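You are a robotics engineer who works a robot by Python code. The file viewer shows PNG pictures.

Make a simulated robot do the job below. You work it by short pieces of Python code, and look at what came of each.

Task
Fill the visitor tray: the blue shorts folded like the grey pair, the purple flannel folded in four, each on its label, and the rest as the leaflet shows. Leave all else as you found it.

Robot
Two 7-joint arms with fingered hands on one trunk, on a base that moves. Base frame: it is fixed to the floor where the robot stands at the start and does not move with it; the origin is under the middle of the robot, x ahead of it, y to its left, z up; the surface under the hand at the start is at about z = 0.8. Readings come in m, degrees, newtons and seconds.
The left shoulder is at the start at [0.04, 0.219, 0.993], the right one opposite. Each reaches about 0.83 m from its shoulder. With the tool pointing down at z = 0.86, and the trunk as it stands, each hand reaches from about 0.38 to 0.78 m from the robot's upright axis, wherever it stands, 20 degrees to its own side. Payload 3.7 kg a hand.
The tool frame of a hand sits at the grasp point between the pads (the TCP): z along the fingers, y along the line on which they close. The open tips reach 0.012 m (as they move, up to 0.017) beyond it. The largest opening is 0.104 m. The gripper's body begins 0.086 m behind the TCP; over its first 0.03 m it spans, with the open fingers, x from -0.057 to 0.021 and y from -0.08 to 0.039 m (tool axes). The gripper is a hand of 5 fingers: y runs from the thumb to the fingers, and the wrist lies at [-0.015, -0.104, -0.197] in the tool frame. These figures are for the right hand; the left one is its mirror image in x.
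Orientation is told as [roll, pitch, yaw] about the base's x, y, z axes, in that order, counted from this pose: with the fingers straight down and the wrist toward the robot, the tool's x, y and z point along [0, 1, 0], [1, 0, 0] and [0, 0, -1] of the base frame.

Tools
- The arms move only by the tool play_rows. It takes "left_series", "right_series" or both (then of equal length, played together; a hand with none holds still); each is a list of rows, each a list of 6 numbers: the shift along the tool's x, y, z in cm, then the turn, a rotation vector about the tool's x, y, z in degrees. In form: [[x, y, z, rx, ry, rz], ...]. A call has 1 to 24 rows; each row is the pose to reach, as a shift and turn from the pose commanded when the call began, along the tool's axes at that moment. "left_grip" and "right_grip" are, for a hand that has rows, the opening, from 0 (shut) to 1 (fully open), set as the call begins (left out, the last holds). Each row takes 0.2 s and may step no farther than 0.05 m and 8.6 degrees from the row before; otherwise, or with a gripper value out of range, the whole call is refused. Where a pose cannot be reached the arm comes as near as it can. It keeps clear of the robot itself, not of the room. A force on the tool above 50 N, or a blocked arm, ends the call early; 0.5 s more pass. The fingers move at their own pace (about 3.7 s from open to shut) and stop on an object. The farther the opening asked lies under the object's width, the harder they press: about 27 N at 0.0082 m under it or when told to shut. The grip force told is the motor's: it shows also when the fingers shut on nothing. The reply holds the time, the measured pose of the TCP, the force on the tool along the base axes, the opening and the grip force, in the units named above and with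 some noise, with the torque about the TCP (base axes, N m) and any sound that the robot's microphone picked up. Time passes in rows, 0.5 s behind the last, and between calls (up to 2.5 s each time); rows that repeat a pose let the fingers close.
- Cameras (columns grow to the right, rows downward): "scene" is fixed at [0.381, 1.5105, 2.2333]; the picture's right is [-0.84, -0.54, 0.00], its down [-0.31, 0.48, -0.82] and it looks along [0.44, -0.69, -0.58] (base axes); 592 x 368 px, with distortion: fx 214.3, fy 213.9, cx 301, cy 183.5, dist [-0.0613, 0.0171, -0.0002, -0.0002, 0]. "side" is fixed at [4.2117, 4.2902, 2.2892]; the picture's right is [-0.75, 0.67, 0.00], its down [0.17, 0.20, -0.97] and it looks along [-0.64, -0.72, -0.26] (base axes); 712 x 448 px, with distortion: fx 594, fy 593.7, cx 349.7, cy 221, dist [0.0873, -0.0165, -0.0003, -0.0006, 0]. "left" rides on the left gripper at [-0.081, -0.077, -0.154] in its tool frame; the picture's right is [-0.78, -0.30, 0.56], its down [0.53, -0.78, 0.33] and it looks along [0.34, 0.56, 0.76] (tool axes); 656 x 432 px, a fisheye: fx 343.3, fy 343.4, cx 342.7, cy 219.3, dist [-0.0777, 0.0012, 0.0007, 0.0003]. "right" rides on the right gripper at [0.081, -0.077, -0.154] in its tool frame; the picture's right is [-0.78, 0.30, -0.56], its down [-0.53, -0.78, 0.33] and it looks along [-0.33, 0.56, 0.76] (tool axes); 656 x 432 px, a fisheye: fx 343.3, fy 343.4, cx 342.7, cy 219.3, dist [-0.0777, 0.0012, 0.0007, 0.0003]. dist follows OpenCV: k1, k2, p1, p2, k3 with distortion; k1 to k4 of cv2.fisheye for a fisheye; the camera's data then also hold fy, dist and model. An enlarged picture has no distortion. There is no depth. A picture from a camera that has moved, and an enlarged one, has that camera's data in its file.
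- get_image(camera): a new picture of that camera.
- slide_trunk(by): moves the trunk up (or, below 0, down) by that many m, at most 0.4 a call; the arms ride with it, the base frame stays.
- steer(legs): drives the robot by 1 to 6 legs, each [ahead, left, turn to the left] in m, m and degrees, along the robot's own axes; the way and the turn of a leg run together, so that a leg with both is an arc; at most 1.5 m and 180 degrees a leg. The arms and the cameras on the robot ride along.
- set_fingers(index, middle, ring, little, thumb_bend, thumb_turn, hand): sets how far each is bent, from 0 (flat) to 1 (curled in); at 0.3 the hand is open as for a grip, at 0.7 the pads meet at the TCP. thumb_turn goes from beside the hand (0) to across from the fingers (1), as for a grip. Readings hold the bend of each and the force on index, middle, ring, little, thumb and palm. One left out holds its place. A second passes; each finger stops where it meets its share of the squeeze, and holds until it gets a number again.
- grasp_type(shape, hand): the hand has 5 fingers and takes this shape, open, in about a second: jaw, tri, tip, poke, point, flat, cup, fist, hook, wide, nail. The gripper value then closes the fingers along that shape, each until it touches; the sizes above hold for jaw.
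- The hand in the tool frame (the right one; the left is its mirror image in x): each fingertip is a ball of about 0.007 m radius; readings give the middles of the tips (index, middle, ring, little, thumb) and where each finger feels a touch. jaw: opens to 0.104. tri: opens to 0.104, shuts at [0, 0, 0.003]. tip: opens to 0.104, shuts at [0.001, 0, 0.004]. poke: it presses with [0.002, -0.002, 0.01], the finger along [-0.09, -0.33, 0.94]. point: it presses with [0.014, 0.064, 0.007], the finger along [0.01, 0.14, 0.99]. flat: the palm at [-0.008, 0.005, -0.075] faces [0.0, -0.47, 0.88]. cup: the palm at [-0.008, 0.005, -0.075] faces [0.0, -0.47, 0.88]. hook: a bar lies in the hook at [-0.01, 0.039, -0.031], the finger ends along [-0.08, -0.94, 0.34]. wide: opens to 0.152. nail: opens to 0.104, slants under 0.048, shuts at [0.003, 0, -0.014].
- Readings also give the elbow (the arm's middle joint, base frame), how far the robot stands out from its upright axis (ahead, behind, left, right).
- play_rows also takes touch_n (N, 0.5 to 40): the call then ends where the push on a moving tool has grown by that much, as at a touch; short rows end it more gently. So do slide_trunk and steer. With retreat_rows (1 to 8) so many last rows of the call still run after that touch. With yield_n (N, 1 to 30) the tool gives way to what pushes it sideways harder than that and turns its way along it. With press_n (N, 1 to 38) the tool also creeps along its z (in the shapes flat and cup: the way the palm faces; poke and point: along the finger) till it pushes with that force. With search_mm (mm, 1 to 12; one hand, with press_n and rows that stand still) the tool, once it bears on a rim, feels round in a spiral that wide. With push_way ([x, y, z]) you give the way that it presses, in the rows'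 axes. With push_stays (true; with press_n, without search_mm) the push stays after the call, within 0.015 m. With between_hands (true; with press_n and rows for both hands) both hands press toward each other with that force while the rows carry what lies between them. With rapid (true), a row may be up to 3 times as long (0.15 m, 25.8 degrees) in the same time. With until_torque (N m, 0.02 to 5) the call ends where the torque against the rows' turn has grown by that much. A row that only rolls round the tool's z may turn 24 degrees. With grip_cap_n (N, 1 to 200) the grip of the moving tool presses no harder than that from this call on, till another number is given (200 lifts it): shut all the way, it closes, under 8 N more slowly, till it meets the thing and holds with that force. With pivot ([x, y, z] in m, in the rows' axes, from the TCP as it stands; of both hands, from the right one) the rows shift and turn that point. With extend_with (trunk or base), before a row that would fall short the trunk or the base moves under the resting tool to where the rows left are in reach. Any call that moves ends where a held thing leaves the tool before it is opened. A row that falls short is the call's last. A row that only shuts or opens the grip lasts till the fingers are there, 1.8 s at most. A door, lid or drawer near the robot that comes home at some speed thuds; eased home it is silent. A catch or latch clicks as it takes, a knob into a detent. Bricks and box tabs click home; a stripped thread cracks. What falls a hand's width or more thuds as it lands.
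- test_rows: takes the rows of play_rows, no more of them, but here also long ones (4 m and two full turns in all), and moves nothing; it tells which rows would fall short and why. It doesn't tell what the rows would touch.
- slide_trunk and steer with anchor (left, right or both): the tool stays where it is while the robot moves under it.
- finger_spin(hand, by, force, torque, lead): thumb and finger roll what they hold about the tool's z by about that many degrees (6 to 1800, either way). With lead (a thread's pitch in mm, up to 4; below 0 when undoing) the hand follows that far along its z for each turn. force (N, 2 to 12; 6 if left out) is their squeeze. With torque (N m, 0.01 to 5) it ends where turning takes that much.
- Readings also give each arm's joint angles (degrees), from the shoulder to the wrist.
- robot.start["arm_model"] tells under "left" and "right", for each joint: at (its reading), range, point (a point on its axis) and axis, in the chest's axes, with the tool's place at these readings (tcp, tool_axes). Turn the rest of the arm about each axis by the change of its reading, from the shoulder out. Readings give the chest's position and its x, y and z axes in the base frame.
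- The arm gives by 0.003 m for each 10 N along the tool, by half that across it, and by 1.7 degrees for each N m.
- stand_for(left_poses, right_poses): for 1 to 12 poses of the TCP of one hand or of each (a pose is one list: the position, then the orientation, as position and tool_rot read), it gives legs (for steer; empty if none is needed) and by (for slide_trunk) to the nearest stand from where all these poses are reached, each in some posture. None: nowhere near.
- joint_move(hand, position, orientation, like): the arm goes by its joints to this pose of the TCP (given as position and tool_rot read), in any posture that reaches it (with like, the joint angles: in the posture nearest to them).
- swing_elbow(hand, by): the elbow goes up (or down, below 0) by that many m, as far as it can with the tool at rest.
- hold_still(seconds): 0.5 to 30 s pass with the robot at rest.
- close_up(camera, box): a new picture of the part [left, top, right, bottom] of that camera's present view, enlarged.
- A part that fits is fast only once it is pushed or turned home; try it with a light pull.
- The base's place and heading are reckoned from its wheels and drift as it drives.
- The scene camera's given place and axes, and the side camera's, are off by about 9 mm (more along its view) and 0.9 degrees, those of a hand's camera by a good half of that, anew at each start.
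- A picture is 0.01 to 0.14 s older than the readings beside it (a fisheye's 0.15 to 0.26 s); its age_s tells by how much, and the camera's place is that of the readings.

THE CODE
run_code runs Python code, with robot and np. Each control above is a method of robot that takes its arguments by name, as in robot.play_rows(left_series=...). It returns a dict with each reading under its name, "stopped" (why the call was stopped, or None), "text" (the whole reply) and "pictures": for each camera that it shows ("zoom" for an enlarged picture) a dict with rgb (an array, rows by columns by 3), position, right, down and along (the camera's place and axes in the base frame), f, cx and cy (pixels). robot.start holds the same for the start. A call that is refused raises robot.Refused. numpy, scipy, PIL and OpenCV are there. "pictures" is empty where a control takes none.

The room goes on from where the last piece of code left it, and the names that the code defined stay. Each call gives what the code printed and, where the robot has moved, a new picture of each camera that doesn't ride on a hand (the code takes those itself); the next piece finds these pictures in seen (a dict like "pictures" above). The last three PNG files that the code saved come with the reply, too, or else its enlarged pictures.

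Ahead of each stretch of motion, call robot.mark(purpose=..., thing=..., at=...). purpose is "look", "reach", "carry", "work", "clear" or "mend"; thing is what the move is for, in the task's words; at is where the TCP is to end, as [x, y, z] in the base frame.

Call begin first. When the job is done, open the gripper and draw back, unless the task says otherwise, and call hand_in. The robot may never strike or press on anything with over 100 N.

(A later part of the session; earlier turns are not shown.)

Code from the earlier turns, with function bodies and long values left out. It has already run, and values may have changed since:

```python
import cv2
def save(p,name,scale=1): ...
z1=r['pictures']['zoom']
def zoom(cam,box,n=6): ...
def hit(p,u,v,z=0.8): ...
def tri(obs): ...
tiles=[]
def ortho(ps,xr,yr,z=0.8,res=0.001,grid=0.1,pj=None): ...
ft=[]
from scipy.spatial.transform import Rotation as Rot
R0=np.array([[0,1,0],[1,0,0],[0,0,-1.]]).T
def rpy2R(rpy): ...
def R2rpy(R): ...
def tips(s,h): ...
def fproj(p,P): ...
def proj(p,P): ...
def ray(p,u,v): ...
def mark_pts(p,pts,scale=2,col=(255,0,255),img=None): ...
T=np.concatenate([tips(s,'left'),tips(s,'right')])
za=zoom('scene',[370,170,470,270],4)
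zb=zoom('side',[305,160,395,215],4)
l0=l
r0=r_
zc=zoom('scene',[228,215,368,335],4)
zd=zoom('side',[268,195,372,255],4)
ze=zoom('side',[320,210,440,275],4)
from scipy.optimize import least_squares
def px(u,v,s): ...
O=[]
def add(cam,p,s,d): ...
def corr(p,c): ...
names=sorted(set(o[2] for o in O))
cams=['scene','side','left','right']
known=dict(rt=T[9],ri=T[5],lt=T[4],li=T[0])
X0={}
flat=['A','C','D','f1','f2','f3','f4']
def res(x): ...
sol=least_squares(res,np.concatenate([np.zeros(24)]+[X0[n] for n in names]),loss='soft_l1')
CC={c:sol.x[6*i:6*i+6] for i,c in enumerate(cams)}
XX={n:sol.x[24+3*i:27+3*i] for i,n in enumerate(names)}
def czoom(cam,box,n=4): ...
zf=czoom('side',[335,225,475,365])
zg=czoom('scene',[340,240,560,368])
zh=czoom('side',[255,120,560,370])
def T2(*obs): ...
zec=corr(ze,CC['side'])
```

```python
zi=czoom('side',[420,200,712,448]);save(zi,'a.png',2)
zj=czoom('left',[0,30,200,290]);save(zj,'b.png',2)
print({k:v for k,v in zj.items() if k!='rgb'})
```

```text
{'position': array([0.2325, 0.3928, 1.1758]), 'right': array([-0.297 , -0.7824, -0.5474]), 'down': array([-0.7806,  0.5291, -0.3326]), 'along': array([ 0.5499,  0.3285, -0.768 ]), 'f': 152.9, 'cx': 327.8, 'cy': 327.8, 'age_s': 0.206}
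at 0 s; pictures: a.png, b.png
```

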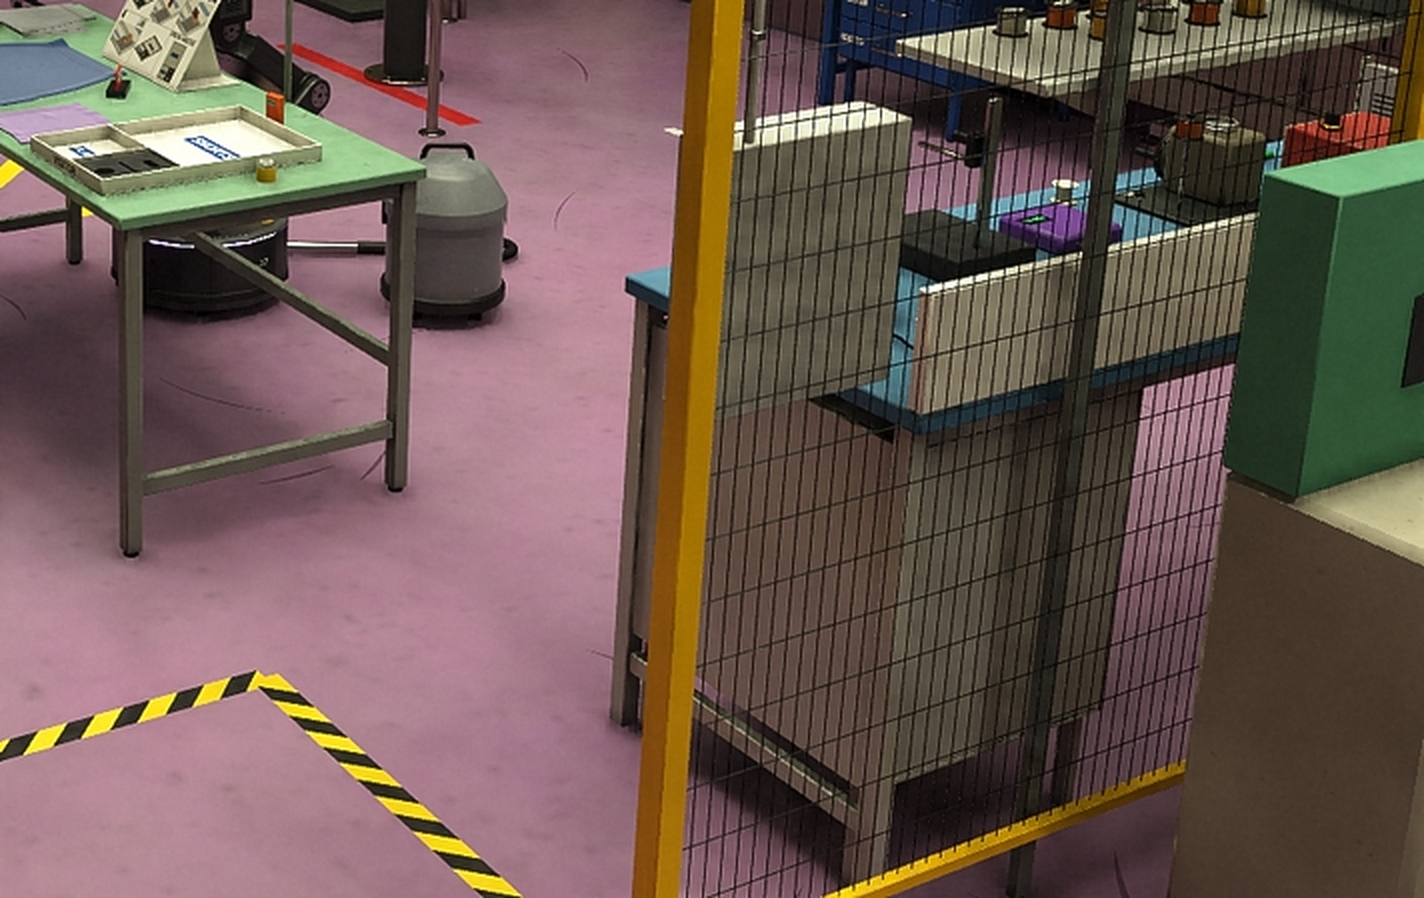

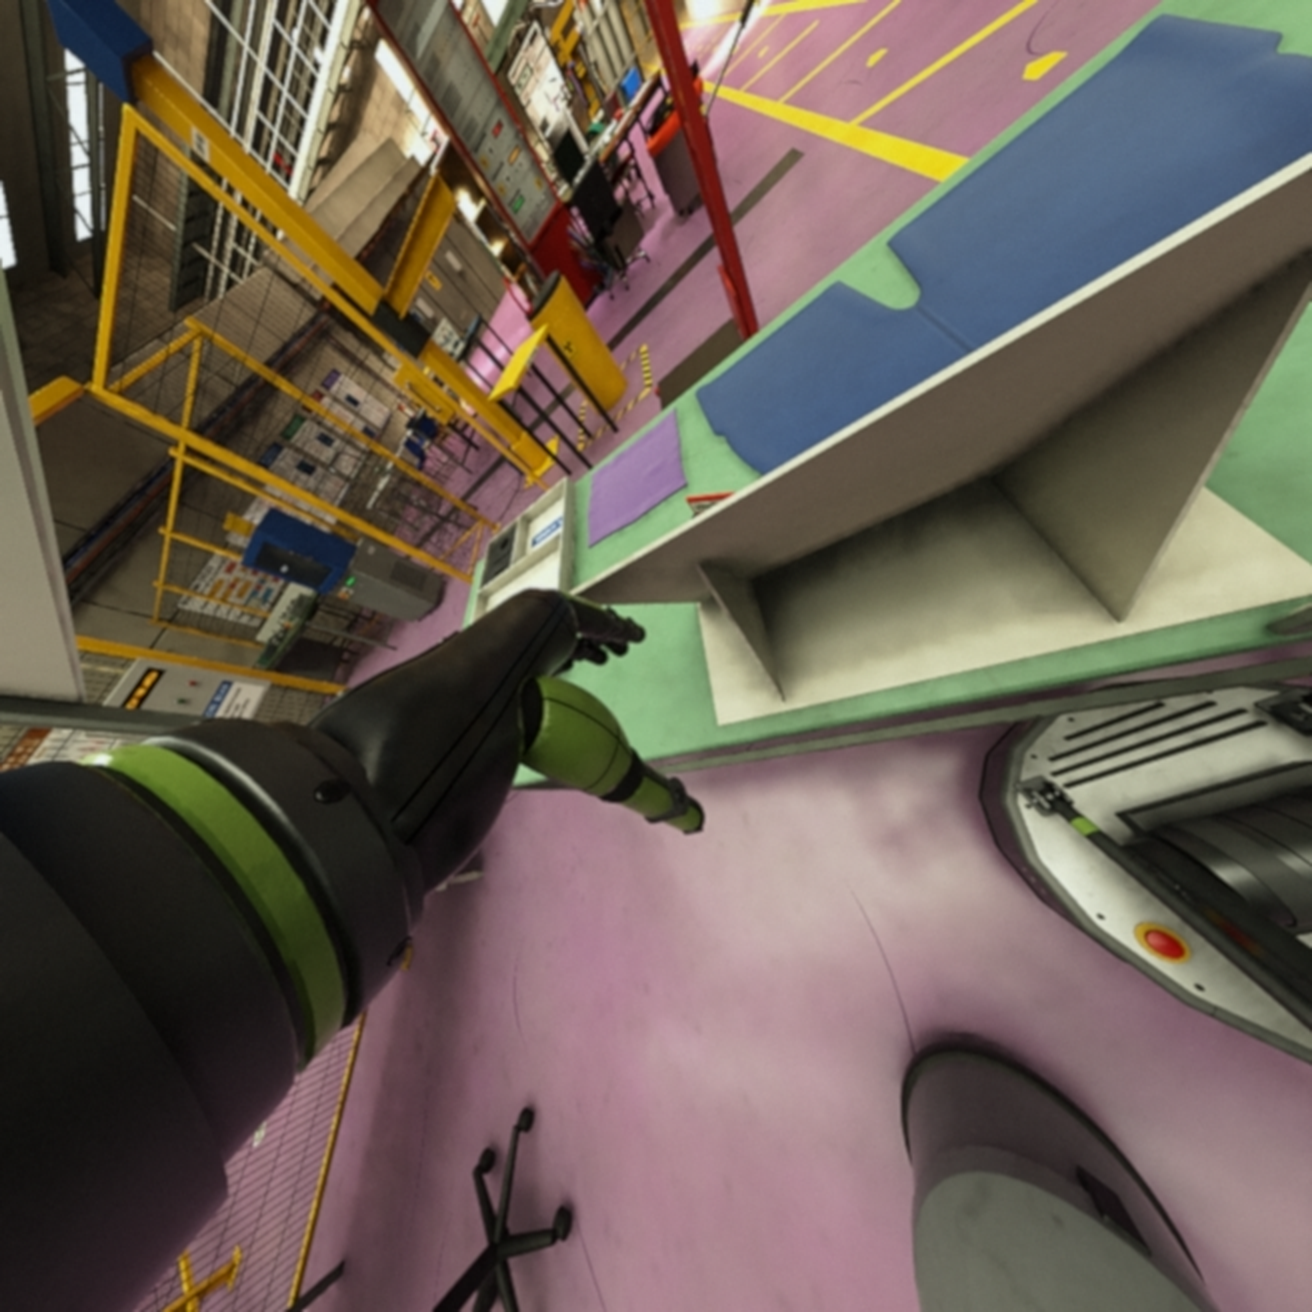

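```python
_p2=proj
def projv(p,P):
    uv=proj(p,P); 
    if p.get('model')!='fisheye':
        bad=((np.asarray(P)-p['position'])@p['along'])<=0.01
        uv[bad]=-1000
    return uv
o1=ortho([zj],[-2,2.5],[-0.5,3.5],z=0.0,res=0.005,grid=0.5,pj=projv)
o2=ortho([zi],[-2,2.5],[-0.5,3.5],z=0.0,res=0.005,grid=0.5,pj=projv)
save(np.concatenate([o1,o2],1),'a.png')
print('bench leg',hit(zi,*px(622,724,2),z=0), hit(zi,*px(868,885,2),z=0))
for z in (0.8,0.85,0.9): print(z,hit(zi,*px(626,279,2),z=z),hit(zi,*px(920,418,2),z=z),hit(zi,*px(1280,142,2),z=z))
for u,v in [(527,1118),(485,1160),(562,1222),(497,1248)]: print('chair',hit(zj,*px(u,v,2),z=0.04))
zk=czoom('right',[0,30,200,290]);save(zk,'b.png',2)
```

```text
bench leg [1.0269 2.2043 0.    ] [1.1351 2.7768 0.    ]
0.8 [0.8225 2.0146 0.8   ] [1.0115 2.7245 0.8   ] [-1.053   2.5156  0.8   ]
0.85 [0.9362 2.0909 0.85  ] [1.1189 2.777  0.85  ] [-0.8763  2.5752  0.85  ]
0.9 [1.05   2.1673 0.9   ] [1.2263 2.8296 0.9   ] [-0.6996  2.6347  0.9   ]
chair [-0.3181  1.9861  0.04  ]
chair [-0.4089  2.2352  0.04  ]
chair [-0.5184  1.84    0.04  ]
chair [-0.5804  2.1661  0.04  ]
at 0 s; pictures: a.png, b.png
```

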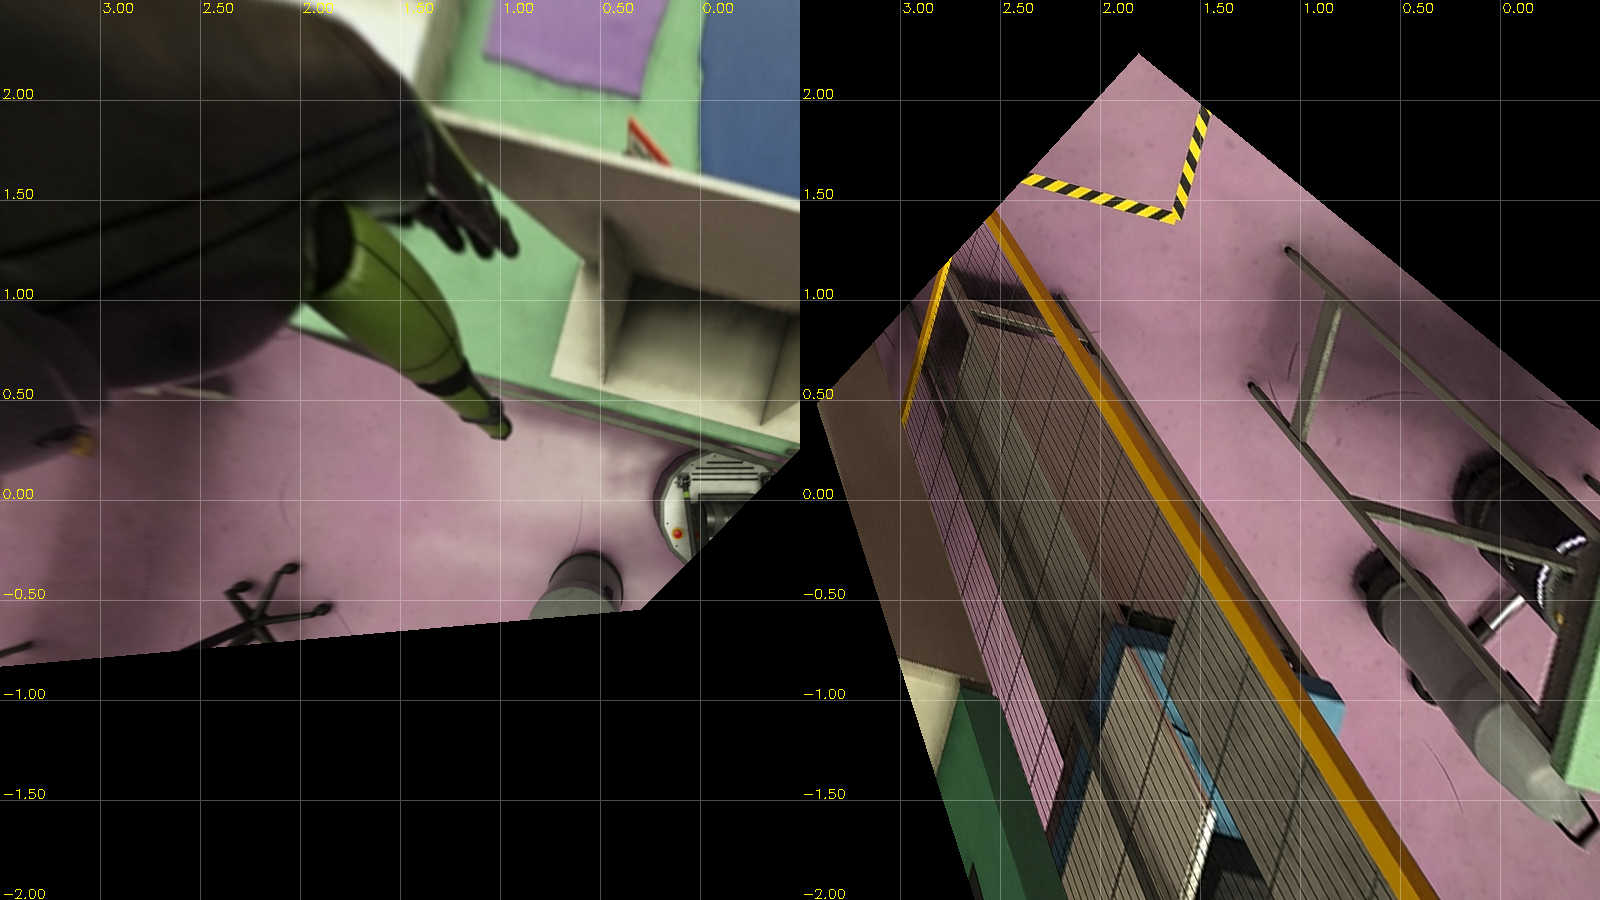

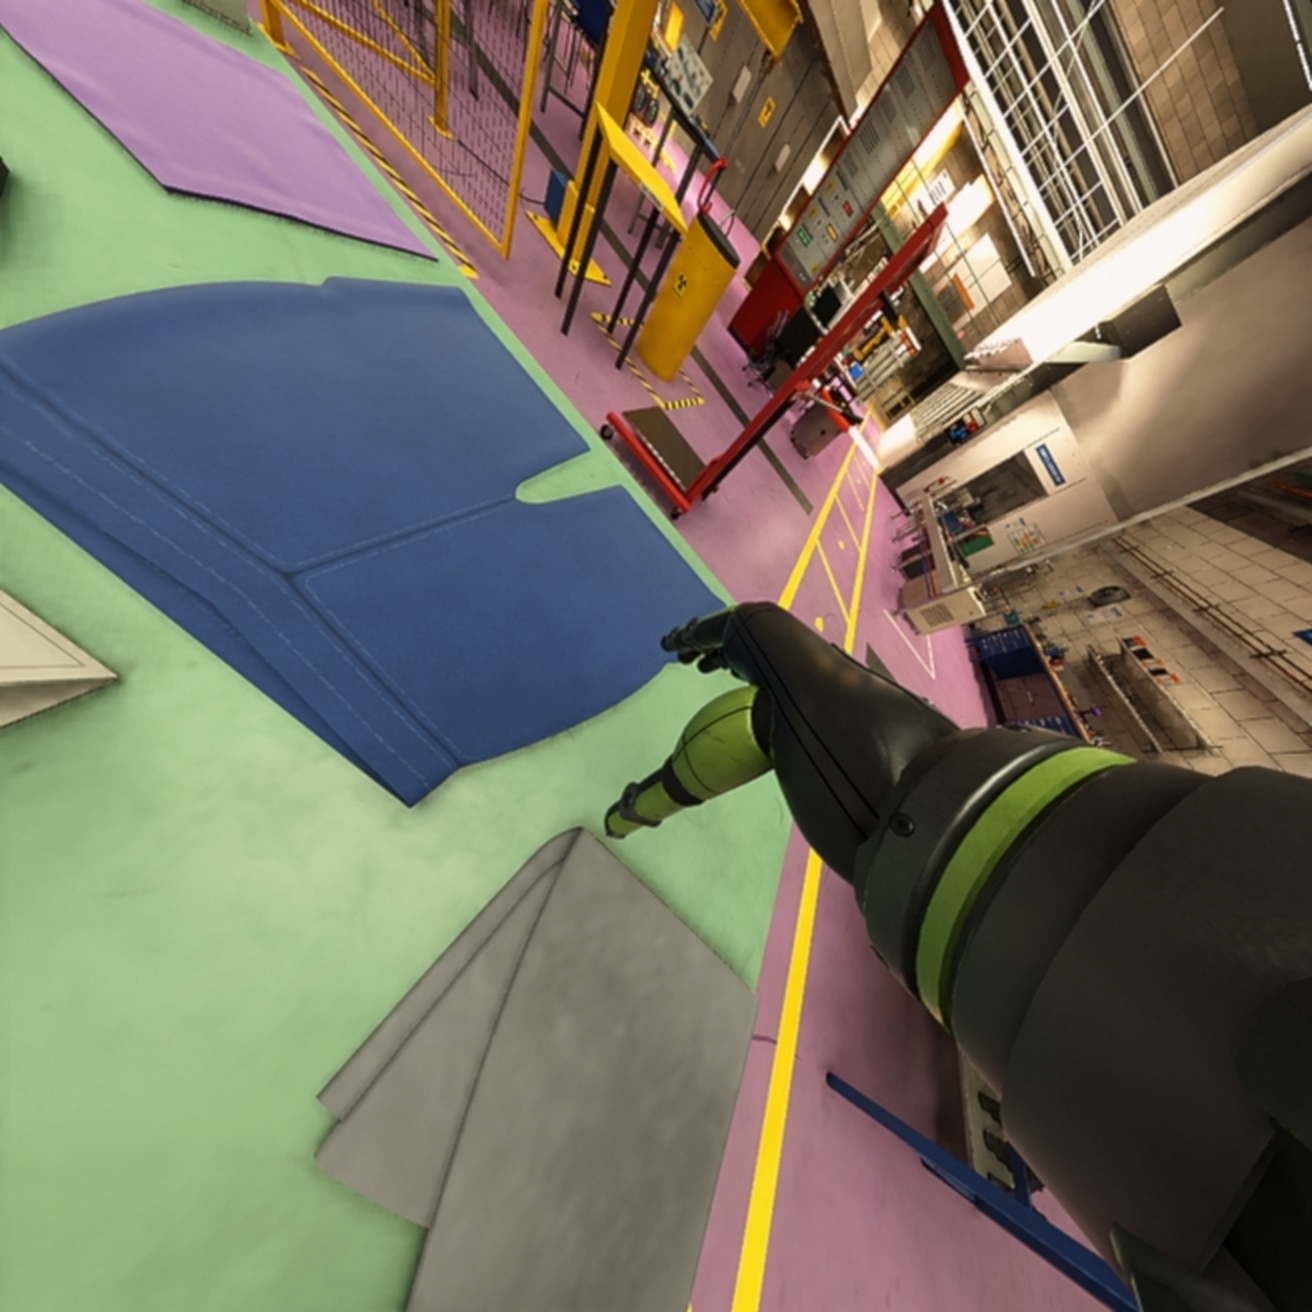

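```python
ua=XX['A'][:2]-XX['C'][:2]; ua/=np.linalg.norm(ua); ub=np.array([-ua[1],ua[0]]); TO=XX['C'][:2].copy(); TZ=0.797
TA=np.degrees(np.arctan2(ua[1],ua[0])); print(ua,ub,TA)
def t2w(a,b,z=TZ):
    a=np.asarray(a,float);b=np.asarray(b,float)
    return np.stack([TO[0]+a*ua[0]+b*ub[0],TO[1]+a*ua[1]+b*ub[1],np.zeros_like(a)+z],-1)
def w2t(P):
    P=np.asarray(P,float);d=P[...,:2]-TO
    return np.stack([d@ua,d@ub,P[...,2]],-1)
def tortho(ps,ar,br,z=TZ,res=0.001,grid=0.1,f=None,alpha=0.3):
    f=f or t2w
    A,B=np.meshgrid(np.arange(ar[0],ar[1],res),np.arange(br[1],br[0],-res)); P=f(A,B,z)
    out=np.zeros(A.shape+(3,));W=np.zeros(A.shape)
    for p in ps:
        uv=projv(p,P).astype(np.float32); h,w=p['rgb'].shape[:2]
        m=np.clip(np.minimum(np.minimum(uv[...,0],w-1-uv[...,0]),np.minimum(uv[...,1],h-1-uv[...,1])),0,30)*p.get('w',1)
        out+=cv2.remap(p['rgb'].astype(np.float32),uv[...,0],uv[...,1],cv2.INTER_CUBIC)*m[...,None];W+=m
    out=np.clip(out/np.maximum(W,1e-6)[...,None],0,255).astype(np.uint8).copy()
    if grid:
        ov=out.copy()
        for b in np.arange(np.ceil(br[0]/grid)*grid,br[1],grid):
            r=int(round((br[1]-b)/res)); cv2.line(ov,(0,r),(out.shape[1],r),(255,255,255),1)
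            for im in(out,ov): cv2.putText(im,'%.2f'%b,(2,r-2),0,0.45,(255,255,0),1)
        for a in np.arange(np.ceil(ar[0]/grid)*grid,ar[1],grid):
            c=int(round((a-ar[0])/res)); cv2.line(ov,(c,0),(c,out.shape[0]),(255,255,255),1)
            for im in(out,ov): cv2.putText(im,'%.2f'%a,(c+2,12),0,0.45,(255,255,0),1)
        out=cv2.addWeighted(out,1-alpha,ov,alpha,0)
    return out
ctiles=[corr(t,CC['scene']) for t in tiles+[z1]]
map0=tortho(ctiles,[-0.05,1.85],[-0.05,0.85],z=0.8,res=0.0012); save(map0,'a.png')
zk2=czoom('right',[200,330,400,432],4)
save(tortho([zk],[-0.05,0.55],[0.3,0.85],z=0.81,res=0.0006,grid=0.05),'b.png')
save(czoom('side',[308,195,340,212],8),'c.png',2)
for n in names: print(n,w2t(XX[n]))
```

```text
[0.2652 0.9642] [-0.9642  0.2652] 74.62273943824977
A [1.7992 0.     0.7972]
C [0.     0.     0.7953]
D [0.0062 0.7768 0.7969]
cr [0.595  0.2368 0.7985]
f1 [1.2231 0.0333 0.8016]
f2 [0.9649 0.0361 0.801 ]
f3 [0.9731 0.2978 0.8023]
f4 [1.2314 0.2933 0.8007]
fly [0.5965 0.4657 0.8011]
hRi [0.5588 0.0501 0.7999]
hRo [0.2864 0.0495 0.806 ]
jar [1.7167 0.4037 0.8431]
lab [1.3699 0.3826 0.8034]
li [0.96   0.7317 1.0208]
lt [0.9333 0.8481 1.0191]
ri [0.3638 0.3621 0.9606]
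rt [0.3263 0.4751 0.96  ]
sgT [0.5689 0.7636 1.3181]
st [0.993  0.5649 0.7997]
stb [0.9949 0.7543 0.8008]
t1 [1.6526 0.0296 0.8367]
t2 [1.2849 0.0286 0.8365]
t3 [1.2857 0.5868 0.8367]
t4 [1.6527 0.5878 0.8369]
wL [1.8147 0.9319 2.0337]
wR [0.4036 0.5285 0.8131]
at 0 s; pictures: a.png, b.png, c.png
```

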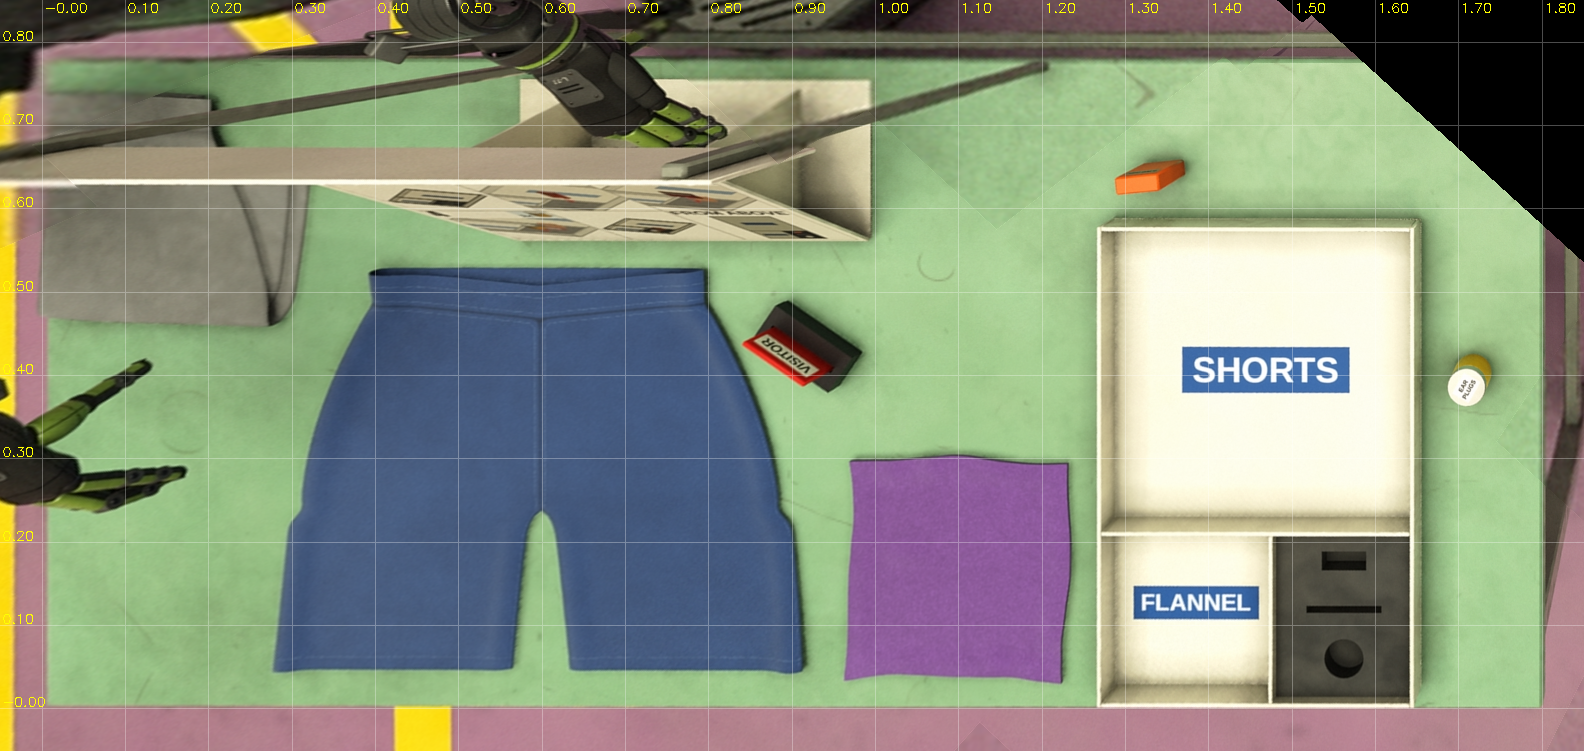

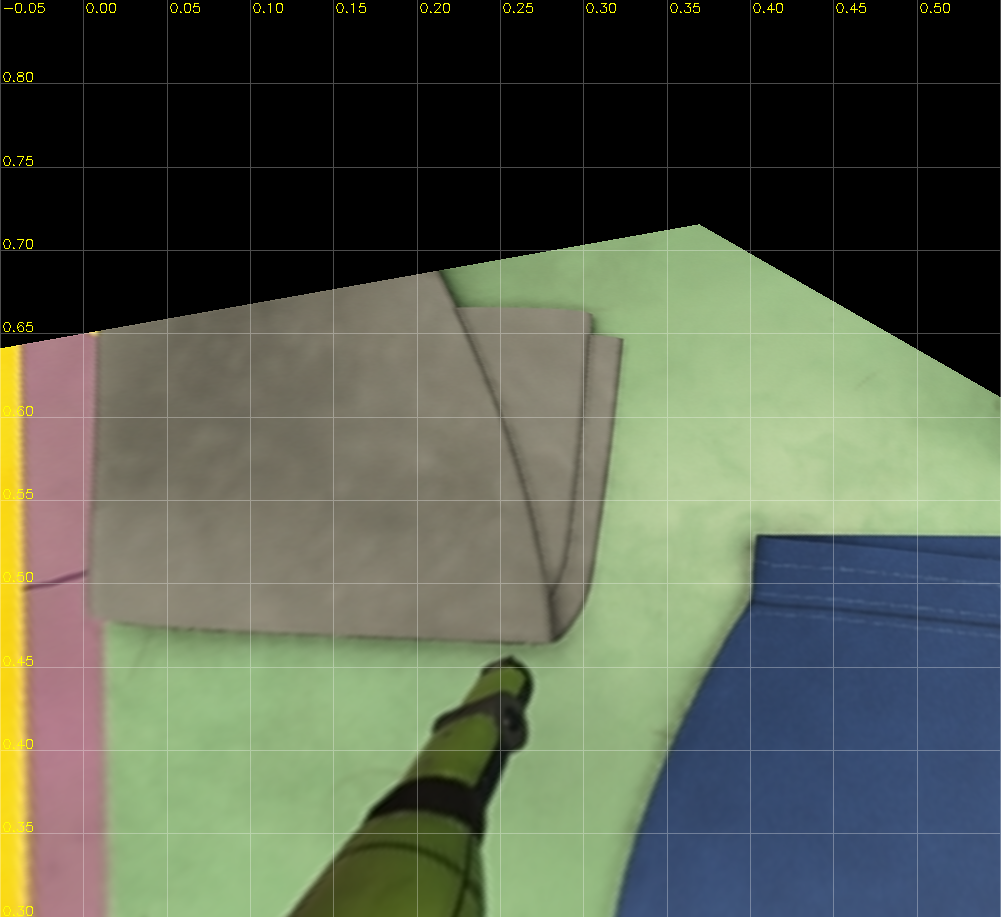

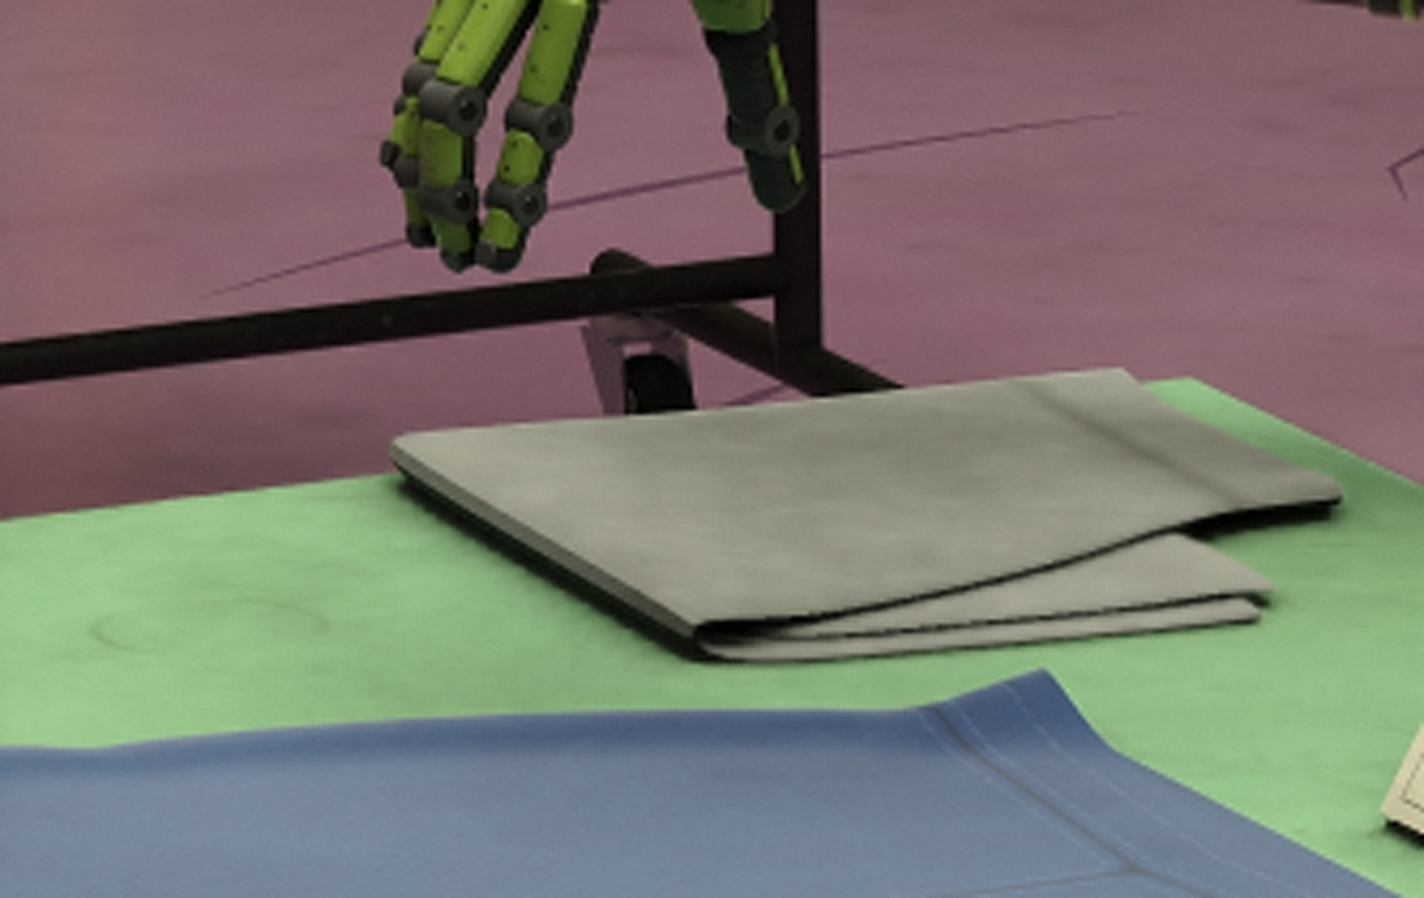

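```python
AM=robot.start['arm_model']
def fk(h,q,full=False):
    m=AM[h]; R=np.eye(3);t=np.zeros(3); pts=[];axs=[]
    for i in range(7):
        p=np.array(m['point'][i]);a=np.array(m['axis'][i]);a/=np.linalg.norm(a)
        pts.append(R@p+t);axs.append(R@a)
        Ri=Rot.from_rotvec(a*np.radians(q[i]-m['at'][i])).as_matrix()
        t=R@(p-Ri@p)+t;R=R@Ri
    P=R@np.array(m['tcp'])+t; Rt=R@np.array(m['tool_axes']).T
    return (P,Rt,np.array(pts),np.array(axs)) if full else (P,Rt)
def ik(h,P,R,q0,it=80,lim=3,center=0.0):
    q=np.array(q0,float);rg=np.array(AM[h]['range']);mid=rg.mean(1);half=(rg[:,1]-rg[:,0])/2
    for k in range(it):
        p,r,pts,axs=fk(h,q,True)
        e=np.concatenate([P-p,0.3*Rot.from_matrix(R@r.T).as_rotvec()])
        if np.linalg.norm(e)<2e-4 and (center==0 or k>25): break
        J=np.concatenate([np.cross(axs,p-pts).T,0.3*axs.T])
        free=np.ones(7)
        for rep in range(3):
            Jf=J*free; Ji=Jf.T@np.linalg.inv(Jf@Jf.T+1e-4*np.eye(6)); dq=Ji@e
            if center and k<25: dq+=(np.eye(7)-Ji@Jf)@(-center*((q-mid)/half)**3*free)
            dq=np.degrees(dq); s=np.abs(dq).max()
            if s>15: dq*=15/s
            bad=((q+dq<rg[:,0]+lim)|(q+dq>rg[:,1]-lim))&(free>0)
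            if not bad.any(): break
            if rep<2: free[bad]=0
        q=np.clip(q+dq,rg[:,0]+lim,rg[:,1]-lim)
    p,r=fk(h,q)
    return q,np.linalg.norm(np.concatenate([P-p,0.3*Rot.from_matrix(R@r.T).as_rotvec()]))
print(fk('left',AM['left']['at']))
zac=corr(za,CC['scene']);zbc=corr(zb,CC['side'])
print('led',T2((zac,1047,225,2.5),(zbc,903,72,2)))
print('chest corner',T2((zac,948,552,2.5),(zbc,1100,412,2)))
print('leaflet top',w2t(T2((zac,391,716,2.5),(zbc,912,37,2))[0]))
# leaflet top corners on planes a=0.575,0.993
def hit_a(p,u,v,a):
    d=ray(p,u,v);t=(a-(p['position'][:2]-TO)@ua)/(d[:2]@ua);return w2t(p['position']+t*d)
print(hit_a(zbc,*px(845,451,2),0.575),hit_a(zbc,*px(1177,583,2),0.993), hit_a(zbc,*px(912,212,2),0.569))
for h,sg in (('left',1),('right',-1)):
    q=np.array(AM[h]['at']);p0,r0_=fk(h,q)
    for tgt,yaw in [((0.05,0.58,0.0),70),((0.03,0.50,-0.05),70),((0.05,0.45,-0.35),30),((0.05,0.38,-0.45),10)]:
        tgt=np.array(tgt)*[1,sg,1];qq=q.copy()
        for s_ in np.linspace(0,1,15)[1:]:
            qq,e=ik(h,p0+(tgt-p0)*s_,rpy2R([0,0,sg*yaw*s_]),qq)
        print(h,tgt,np.round(qq),round(e,4),fk(h,qq,True)[2][[3,5]].round(2).tolist())
```

```text
(array([0.3086, 0.4714, 0.0324]), array([[-0.0094,  1.    ,  0.0024],
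       [ 1.    ,  0.0094, -0.0008],
       [-0.0009,  0.0024, -1.    ]]))
led (array([ 0.1016, -0.0487,  1.262 ]), array([0.0015, 0.0015]))
chest corner (array([0.0911, 0.1266, 1.0627]), array([0.0048, 0.0048]))
leaflet top [1.0806 0.6354 1.3148]
[0.575  0.7131 1.063 ] [0.993  0.7133 1.0629] [0.569  0.7633 1.2089]
left [0.05 0.58 0.  ] [  94.  143.  -45.  121.   84. -106.   41.] 0.0 [[-0.2, 0.42, -0.0], [0.0, 0.49, 0.2]]
left [ 0.03  0.5  -0.05] [ 100.  144.  -47.  138.   88. -111.   53.] 0.0412 [[-0.21, 0.42, -0.03], [0.02, 0.42, 0.16]]
left [ 0.05  0.45 -0.35] [  44.  130. -137.  137.  -60.  -38.  147.] 0.0 [[-0.1, 0.47, 0.13], [-0.05, 0.41, -0.15]]
left [ 0.05  0.38 -0.45] [  27.   89. -138.  126.  116.   69.  -35.] 0.0 [[0.04, 0.54, -0.02], [-0.06, 0.38, -0.25]]
right [ 0.05 -0.58  0.  ] [  96.  141.  -44.  121.  -97.  109. -139.] 0.0 [[-0.2, -0.43, -0.01], [0.0, -0.49, 0.2]]
right [ 0.03 -0.5  -0.05] [  95.  140.  -48.  137.  -93.  109. -122.] 0.0688 [[-0.19, -0.44, -0.01], [0.05, -0.43, 0.16]]
right [ 0.05 -0.45 -0.35] [  65.  139. -127.  132. -157.   17. -114.] 0.0625 [[-0.17, -0.44, 0.08], [0.0, -0.46, -0.15]]
right [ 0.05 -0.38 -0.45] [  75.  136. -142.  128. -149.    6. -147.] 0.08 [[-0.18, -0.45, 0.04], [-0.01, -0.44, -0.2]]
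at 0 s; pictures: none, as the robot has not moved
```

```python
def Rz(d): return Rot.from_euler('z',d,degrees=True).as_matrix()
# tool orientation in table frame: yd = direction (deg from +a) of tool y; tilt>0: fingers lean toward tool y
def Rtab(yd,tilt=0,roll=0): return Rz(yd)@Rot.from_euler('y',-tilt,degrees=True).as_matrix()@Rot.from_euler('x',roll,degrees=True).as_matrix()@R0
def to_chest(stand,P,R):
    a,b,hd,zc=stand; M=Rz(hd).T
    return M@(np.array(P)-[a,b,zc]),M@R
def margin(h,q):
    rg=np.array(AM[h]['range']);return np.minimum(q-rg[:,0],rg[:,1]-q).min()
SEED={'left':np.array([85,50,-65,100,100,-85,20.]),'right':np.array([85,50,-65,100,-105,90,-130.])}
def solve(h,stand,P,R,q0=None):
    p,r=to_chest(stand,P,R); return ik(h,p,r,SEED[h] if q0 is None else q0,center=0.15)
import itertools,time
t0=time.time();out=[]
for hd in (30,45,60):
  for zc in (1.03,1.1):
    for a0 in (0.5,0.6,0.7,0.8):
      b0=-0.23; rec=[]
      for h,path in (('left',[(0,(0.785,0.505,0.81),0,0),(0,(0.75,0.505,0.92),0,0),(-0.31,(0.41,0.505,0.83),0,25)]),('right',[(0,(0.895,0.07,0.81),0,0),(0,(0.75,0.07,1.0),0,0),(-0.31,(0.30,0.07,0.83),0,25)])):
        q=None
        for da,P,yd,tl in path:
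            q,e=solve(h,(a0+da,b0,hd,zc),P,Rtab(yd,tl),q); rec.append('%4.0f/%2.0f'%(e*1000,margin(h,q)))
      print(hd,zc,a0,rec)
print(time.time()-t0)
```

```text
30 1.03 0.5 ['   0/29', '   0/29', '   0/48', '   0/18', '   0/ 7', ' 161/ 4']
30 1.03 0.6 ['   0/43', '   0/27', '   0/27', '   0/ 8', '  61/ 3', ' 380/ 3']
30 1.03 0.7 ['   0/46', '   0/27', '   0/ 3', '  19/ 3', ' 114/ 3', ' 270/ 3']
30 1.03 0.8 ['   0/33', '   0/26', '   0/15', ' 109/ 4', ' 154/ 9', ' 358/ 9']
30 1.1 0.5 ['   0/22', '   0/35', '   0/48', '   0/17', '   0/ 6', ' 160/ 6']
30 1.1 0.6 ['   0/48', '   0/36', '   0/46', '   0/ 7', ' 113/ 7', ' 239/ 7']
30 1.1 0.7 ['   0/44', '   0/40', '  17/ 4', '  25/ 5', ' 210/ 5', ' 310/ 5']
30 1.1 0.8 ['   0/22', '   0/35', '  20/ 5', ' 112/ 6', ' 177/10', ' 391/10']
45 1.03 0.5 ['  29/13', '  20/13', '   0/32', '   0/21', '   0/13', ' 136/ 9']
45 1.03 0.6 ['   0/23', '   0/26', '   0/38', '   0/21', '   0/ 8', ' 196/ 8']
45 1.03 0.7 ['   0/36', '   0/23', '   0/34', '   0/ 8', '  66/ 4', ' 493/ 8']
45 1.03 0.8 ['   0/34', '   0/19', '   0/25', '  95/ 3', ' 166/ 8', ' 373/ 7']
45 1.1 0.5 ['  35/15', '  16/15', '   0/19', '   0/22', '   0/18', ' 136/ 5']
45 1.1 0.6 ['   0/10', '   0/32', '   0/38', '   0/21', '   0/ 5', ' 201/ 5']
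45 1.1 0.7 ['   0/39', '   0/29', '   0/34', '   0/ 6', '  70/ 4', ' 271/ 6']
45 1.1 0.8 ['   0/40', '   0/26', '   0/25', '  36/ 3', ' 136/ 3', ' 604/ 4']
60 1.03 0.5 ['  72/ 8', '  62/ 8', '  29/13', '   0/15', '   0/ 9', '  81/ 6']
60 1.03 0.6 ['  37/13', '  31/13', '   9/15', '   0/18', '   0/ 9', ' 141/ 5']
60 1.03 0.7 ['  11/ 8', '  10/10', '   0/14', '   0/19', '   0/ 4', ' 207/ 4']
60 1.03 0.8 ['   0/16', '   1/ 6', '   5/12', '   0/ 4', '  76/ 4', ' 288/ 4']
60 1.1 0.5 ['  78/ 9', '  58/ 9', '  37/ 9', '   0/17', '   0/14', '  83/ 3']
60 1.1 0.6 ['  43/15', '  27/15', '  17/11', '   0/19', '   0/14', ' 203/14']
60 1.1 0.7 ['  17/11', '   5/ 9', '  11/17', '   0/19', '   6/ 3', ' 213/ 3']
60 1.1 0.8 ['   3/ 7', '   0/20', '  14/10', '   0/ 3', '  81/ 3', ' 284/ 3']
2.3348774909973145
at 0 s; pictures: none, as the robot has not moved
```

```python
def segd(p,q,r,s):
    t=np.linspace(0,1,8)[:,None];A=p+(q-p)*t;B=r+(s-r)*t
    return np.linalg.norm(A[:,None]-B[None],axis=-1).min()
def armpts(h,q):
    P,R,pts,_=fk(h,q,True); cam=P+R@np.array([0.081*(1 if h=='right' else -1),-0.077,-0.154])
    return [pts[1],pts[3],pts[5],P,cam]
def armd(ql,qr):
    L=armpts('left',ql);R=armpts('right',qr)
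    sg=lambda A:[(A[0],A[1]),(A[1],A[2]),(A[2],A[3]),(A[2],A[4])]
    return min(segd(*x,*y) for x in sg(L) for y in sg(R))
def bodyd(h,q):
    A=armpts(h,q);t=np.linspace(0,1,8)[:,None]
    S=np.concatenate([A[1]+(A[2]-A[1])*t,A[2]+(A[3]-A[2])*t,[A[4]]])
    d=np.maximum(np.maximum(np.array([-0.11,-0.14,-0.25])-S,S-np.array([0.12,0.14,0.3])),0)
    return np.linalg.norm(d,axis=1).min()
out=[]
for hd in (45,60,75):
  for zc in (1.0,1.08):
    for a0 in (0.6,0.7,0.8):
     for sh in (0.31,0.42):
      b0=-0.22; rec=[];Q={}
      for h,path in (('left',[(0,(0.785,0.505,0.81),20,0),(0,(0.597+sh/2,0.505,0.9),20,0),(-sh,(0.41,0.505,0.83),20,15)]),('right',[(0,(0.895,0.07,0.81),160,0),(0,(0.597+sh/2,0.07,0.98),160,0),(-sh,(0.30,0.07,0.83),160,-10)])):
        q=None;Q[h]=[]
        for da,P,yd,tl in path:
            q,e=solve(h,(a0+da,b0,hd,zc),P,Rtab(yd,tl),q); rec.append('%4.0f/%2.0f/%2.0f'%(e*1000,margin(h,q),100*bodyd(h,q)));Q[h].append(q)
      print(hd,zc,a0,sh,*rec,[round(armd(x,y),2) for x,y in zip(Q['left'],Q['right'])])
```

```text
45 1.0 0.6 0.31    0/47/33    0/35/34    0/57/36  141/12/12    0/ 3/10   75/ 5/ 5 [np.float64(0.37), np.float64(0.28), np.float64(0.22)]
45 1.0 0.6 0.42    0/47/33    0/37/32    0/57/32  141/12/12    0/ 3/12    0/ 5/ 9 [np.float64(0.37), np.float64(0.31), np.float64(0.26)]
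45 1.0 0.7 0.31    0/47/36    0/34/36    0/57/38    0/ 4/16    0/ 8/ 5  135/ 8/ 0 [np.float64(0.37), np.float64(0.2), np.float64(0.17)]
45 1.0 0.7 0.42    0/47/36    0/35/35    0/57/35    0/ 4/16    0/ 5/ 8   53/ 6/ 5 [np.float64(0.37), np.float64(0.25), np.float64(0.21)]
45 1.0 0.8 0.31    0/48/38    0/32/38    0/29/40  105/ 3/ 9   33/ 3/ 0  242/ 5/ 7 [np.float64(0.27), np.float64(0.11), np.float64(0.1)]
45 1.0 0.8 0.42    0/48/38    0/33/37    0/58/38  105/ 3/ 9   45/ 3/ 1   78/ 3/ 1 [np.float64(0.27), np.float64(0.14), np.float64(0.12)]
45 1.08 0.6 0.31    0/50/32    0/43/34    0/63/35  113/ 7/15    0/ 8/11   74/ 9/ 5 [np.float64(0.4), np.float64(0.3), np.float64(0.23)]
45 1.08 0.6 0.42    0/50/32    0/44/32    0/56/31  113/ 7/15    0/ 3/14    4/ 4/12 [np.float64(0.4), np.float64(0.33), np.float64(0.28)]
45 1.08 0.7 0.31    0/56/35    0/43/36    0/59/37   27/ 5/16    0/11/ 7   89/11/ 0 [np.float64(0.37), np.float64(0.22), np.float64(0.14)]
45 1.08 0.7 0.42    0/56/35    0/43/35    0/64/34   27/ 5/16    0/11/10   51/ 4/ 5 [np.float64(0.37), np.float64(0.26), np.float64(0.22)]
45 1.08 0.8 0.31    0/58/38    0/44/39    0/21/39    0/ 7/11   18/ 5/ 1  132/ 4/ 0 [np.float64(0.29), np.float64(0.15), np.float64(0.14)]
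45 1.08 0.8 0.42    0/58/38    0/43/37    0/60/37    0/ 7/11    0/ 6/ 5   64/ 6/ 0 [np.float64(0.29), np.float64(0.19), np.float64(0.13)]
60 1.0 0.6 0.31    2/ 6/26    0/17/27    0/49/30  132/10/11   60/ 4/ 9    5/ 3/ 6 [np.float64(0.37), np.float64(0.25), np.float64(0.2)]
60 1.0 0.6 0.42    2/ 6/26   15/10/26    0/29/27  132/10/11   79/ 3/10   82/ 3/11 [np.float64(0.37), np.float64(0.27), np.float64(0.28)]
60 1.0 0.7 0.31    0/43/30    0/33/31    0/47/33   75/10/10    0/ 8/ 7   75/10/ 2 [np.float64(0.36), np.float64(0.23), np.float64(0.17)]
60 1.0 0.7 0.42    0/43/30    0/33/29    0/51/30   75/10/10   68/12/ 6   29/ 5/ 7 [np.float64(0.36), np.float64(0.24), np.float64(0.21)]
60 1.0 0.8 0.31    0/41/33    0/29/34    0/43/35    0/ 6/11    0/ 5/ 2  153/12/ 0 [np.float64(0.31), np.float64(0.16), np.float64(0.15)]
60 1.0 0.8 0.42    0/41/33    0/31/32    0/48/33    0/ 6/11    0/ 7/ 5   48/ 5/ 2 [np.float64(0.31), np.float64(0.2), np.float64(0.16)]
60 1.08 0.6 0.31    6/ 9/26    0/27/28    0/49/29  108/ 8/13  151/ 9/13    0/ 3/ 6 [np.float64(0.39), np.float64(0.31), np.float64(0.21)]
60 1.08 0.6 0.42    6/ 9/26   12/18/26    0/22/26  108/ 8/13  114/ 8/ 8   35/ 8/ 9 [np.float64(0.39), np.float64(0.29), np.float64(0.27)]
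60 1.08 0.7 0.31    0/40/30    0/39/31    0/53/31   52/ 7/11    0/12/ 8    0/ 6/ 3 [np.float64(0.39), np.float64(0.24), np.float64(0.13)]
60 1.08 0.7 0.42    0/40/30    0/39/30    0/48/28   52/ 7/11    0/ 6/11   46/ 8/ 7 [np.float64(0.39), np.float64(0.28), np.float64(0.26)]
60 1.08 0.8 0.31    0/48/32    0/37/34    0/47/33    0/ 5/11    0/ 8/ 4  173/ 8/ 7 [np.float64(0.33), np.float64(0.18), np.float64(0.14)]
60 1.08 0.8 0.42    0/48/32    0/38/32    0/53/31    0/ 5/11    0/13/ 6    0/ 8/ 2 [np.float64(0.33), np.float64(0.22), np.float64(0.14)]
75 1.0 0.6 0.31   49/ 8/24   43/ 8/24    5/10/25  130/ 3/ 9   19/ 3/10    0/14/ 8 [np.float64(0.34), np.float64(0.26), np.float64(0.19)]
75 1.0 0.6 0.42   49/ 8/24   61/ 8/23   38/ 8/23  130/ 3/ 9   77/12/ 7   47/11/ 9 [np.float64(0.34), np.float64(0.26), np.float64(0.25)]
75 1.0 0.7 0.31   19/ 8/25   18/ 8/25    0/31/27   64/ 3/ 8    0/ 6/ 9    0/21/ 5 [np.float64(0.36), np.float64(0.21), np.float64(0.13)]
75 1.0 0.7 0.42   19/ 8/25   30/ 8/24    9/15/25   64/ 3/ 8    0/ 3/10    0/13/ 8 [np.float64(0.36), np.float64(0.24), np.float64(0.2)]
75 1.0 0.8 0.31    2/ 6/26    6/10/27    0/34/29    9/ 4/ 9    0/14/ 6   15/ 4/ 8 [np.float64(0.32), np.float64(0.15), np.float64(0.06)]
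75 1.0 0.8 0.42    2/ 6/26   11/10/26    0/30/27    9/ 4/ 9    0/10/ 7    0/21/ 5 [np.float64(0.32), np.float64(0.18), np.float64(0.14)]
75 1.08 0.6 0.31   53/ 8/23   38/ 8/24   12/18/24  109/ 8/10   41/ 6/ 8    0/16/ 8 [np.float64(0.35), np.float64(0.26), np.float64(0.21)]
75 1.08 0.6 0.42   53/ 8/23   57/ 8/23   43/ 8/23  109/ 8/10   61/ 4/ 8    4/ 4/10 [np.float64(0.35), np.float64(0.28), np.float64(0.26)]
75 1.08 0.7 0.31   23/ 9/25   13/ 9/25    0/25/26   44/ 8/ 9    0/ 6/ 9    0/19/ 5 [np.float64(0.38), np.float64(0.23), np.float64(0.14)]
75 1.08 0.7 0.42   23/ 9/25   25/ 9/25   12/ 8/24   44/ 8/ 9   56/ 9/ 9    0/14/ 8 [np.float64(0.38), np.float64(0.26), np.float64(0.21)]
75 1.08 0.8 0.31    8/16/27    0/12/27    0/29/28    0/ 3/10    0/19/ 6   29/ 5/ 8 [np.float64(0.35), np.float64(0.17), np.float64(0.08)]
75 1.08 0.8 0.42    8/16/27    6/14/26    0/23/26    0/ 3/10    0/12/ 7    0/21/ 5 [np.float64(0.35), np.float64(0.21), np.float64(0.14)]
at 0 s; pictures: none, as the robot has not moved
```

```python
out=[]
for hd in (35,50):
  for zc in (1.03,1.12):
    for a0 in (0.5,0.56):
     for sh in (0.42,):
      for yr in (15,35):
       b0=-0.22; rec=[];Q={}
       for h,path in (('left',[(0,(0.785,0.50,0.81),10,0),(0,(0.79,0.50,0.9),10,0),(-sh,(0.41,0.50,0.83),10,20)]),('right',[(0,(0.895,0.08,0.81),yr,0),(0,(0.597+sh/2,0.08,0.98),yr,0),(-sh,(0.31,0.08,0.83),yr,10)])):
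        q=None;Q[h]=[]
        for da,P,yd,tl in path:
            q,e=solve(h,(a0+da,b0,hd,zc),P,Rtab(yd,tl),q); rec.append('%4.0f/%2.0f/%2.0f'%(e*1000,margin(h,q),100*bodyd(h,q)));Q[h].append(q)
       print(hd,zc,a0,sh,yr,*rec,[float(round(armd(x,y),2)) for x,y in zip(Q['left'],Q['right'])])
```

```text
35 1.03 0.5 0.42 15    0/41/33    0/37/32    0/49/32    0/29/24    0/22/18    0/ 3/11 [0.28, 0.27, 0.17]
35 1.03 0.5 0.42 35    0/41/33    0/37/32    0/49/32    0/37/25    0/30/19    0/11/10 [0.31, 0.27, 0.17]
35 1.03 0.56 0.42 15    0/48/35    0/36/35    0/60/34    0/23/22    0/16/15   49/ 8/ 9 [0.28, 0.26, 0.19]
35 1.03 0.56 0.42 35    0/48/35    0/36/35    0/60/34    0/31/22    0/23/15    0/ 3/ 5 [0.31, 0.25, 0.14]
35 1.12 0.5 0.42 15    0/33/31    0/39/32    0/40/30    0/28/25    0/21/20    0/ 3/11 [0.28, 0.26, 0.17]
35 1.12 0.5 0.42 35    0/33/31    0/39/32    0/40/30    0/29/25    0/28/20    0/ 8/10 [0.31, 0.25, 0.17]
35 1.12 0.56 0.42 15    0/49/34    0/45/34    0/53/32    0/22/22    0/13/15   72/12/10 [0.28, 0.24, 0.21]
35 1.12 0.56 0.42 35    0/49/34    0/45/34    0/53/32    0/30/22    0/20/15    0/ 3/ 5 [0.31, 0.23, 0.15]
50 1.03 0.5 0.42 15   18/ 9/27   23/ 9/27    6/ 9/27    0/22/25    0/18/19    0/14/14 [0.26, 0.22, 0.14]
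50 1.03 0.5 0.42 35   18/ 9/27   23/ 9/27    6/ 9/27    0/29/24    0/24/19    0/21/12 [0.3, 0.23, 0.15]
50 1.03 0.56 0.42 15    0/22/29    0/11/28    0/35/28    0/22/23    0/18/16    0/ 4/10 [0.28, 0.21, 0.13]
50 1.03 0.56 0.42 35    0/22/29    0/11/28    0/35/28    0/25/22    0/24/16    0/10/ 8 [0.3, 0.21, 0.14]
50 1.12 0.5 0.42 15   27/11/26   21/11/27   18/ 9/26    0/25/25    0/22/20    0/11/14 [0.26, 0.22, 0.15]
50 1.12 0.5 0.42 35   27/11/26   21/11/27   18/ 9/26    0/25/24    0/25/20    0/18/12 [0.29, 0.23, 0.17]
50 1.12 0.56 0.42 15    4/ 8/27    0/18/28    0/21/27    0/22/23    0/22/17    0/ 3/10 [0.28, 0.21, 0.13]
50 1.12 0.56 0.42 35    4/ 8/27    0/18/28    0/21/27    0/28/22    0/25/16    0/ 6/ 8 [0.29, 0.21, 0.14]
at 0 s; pictures: none, as the robot has not moved
```

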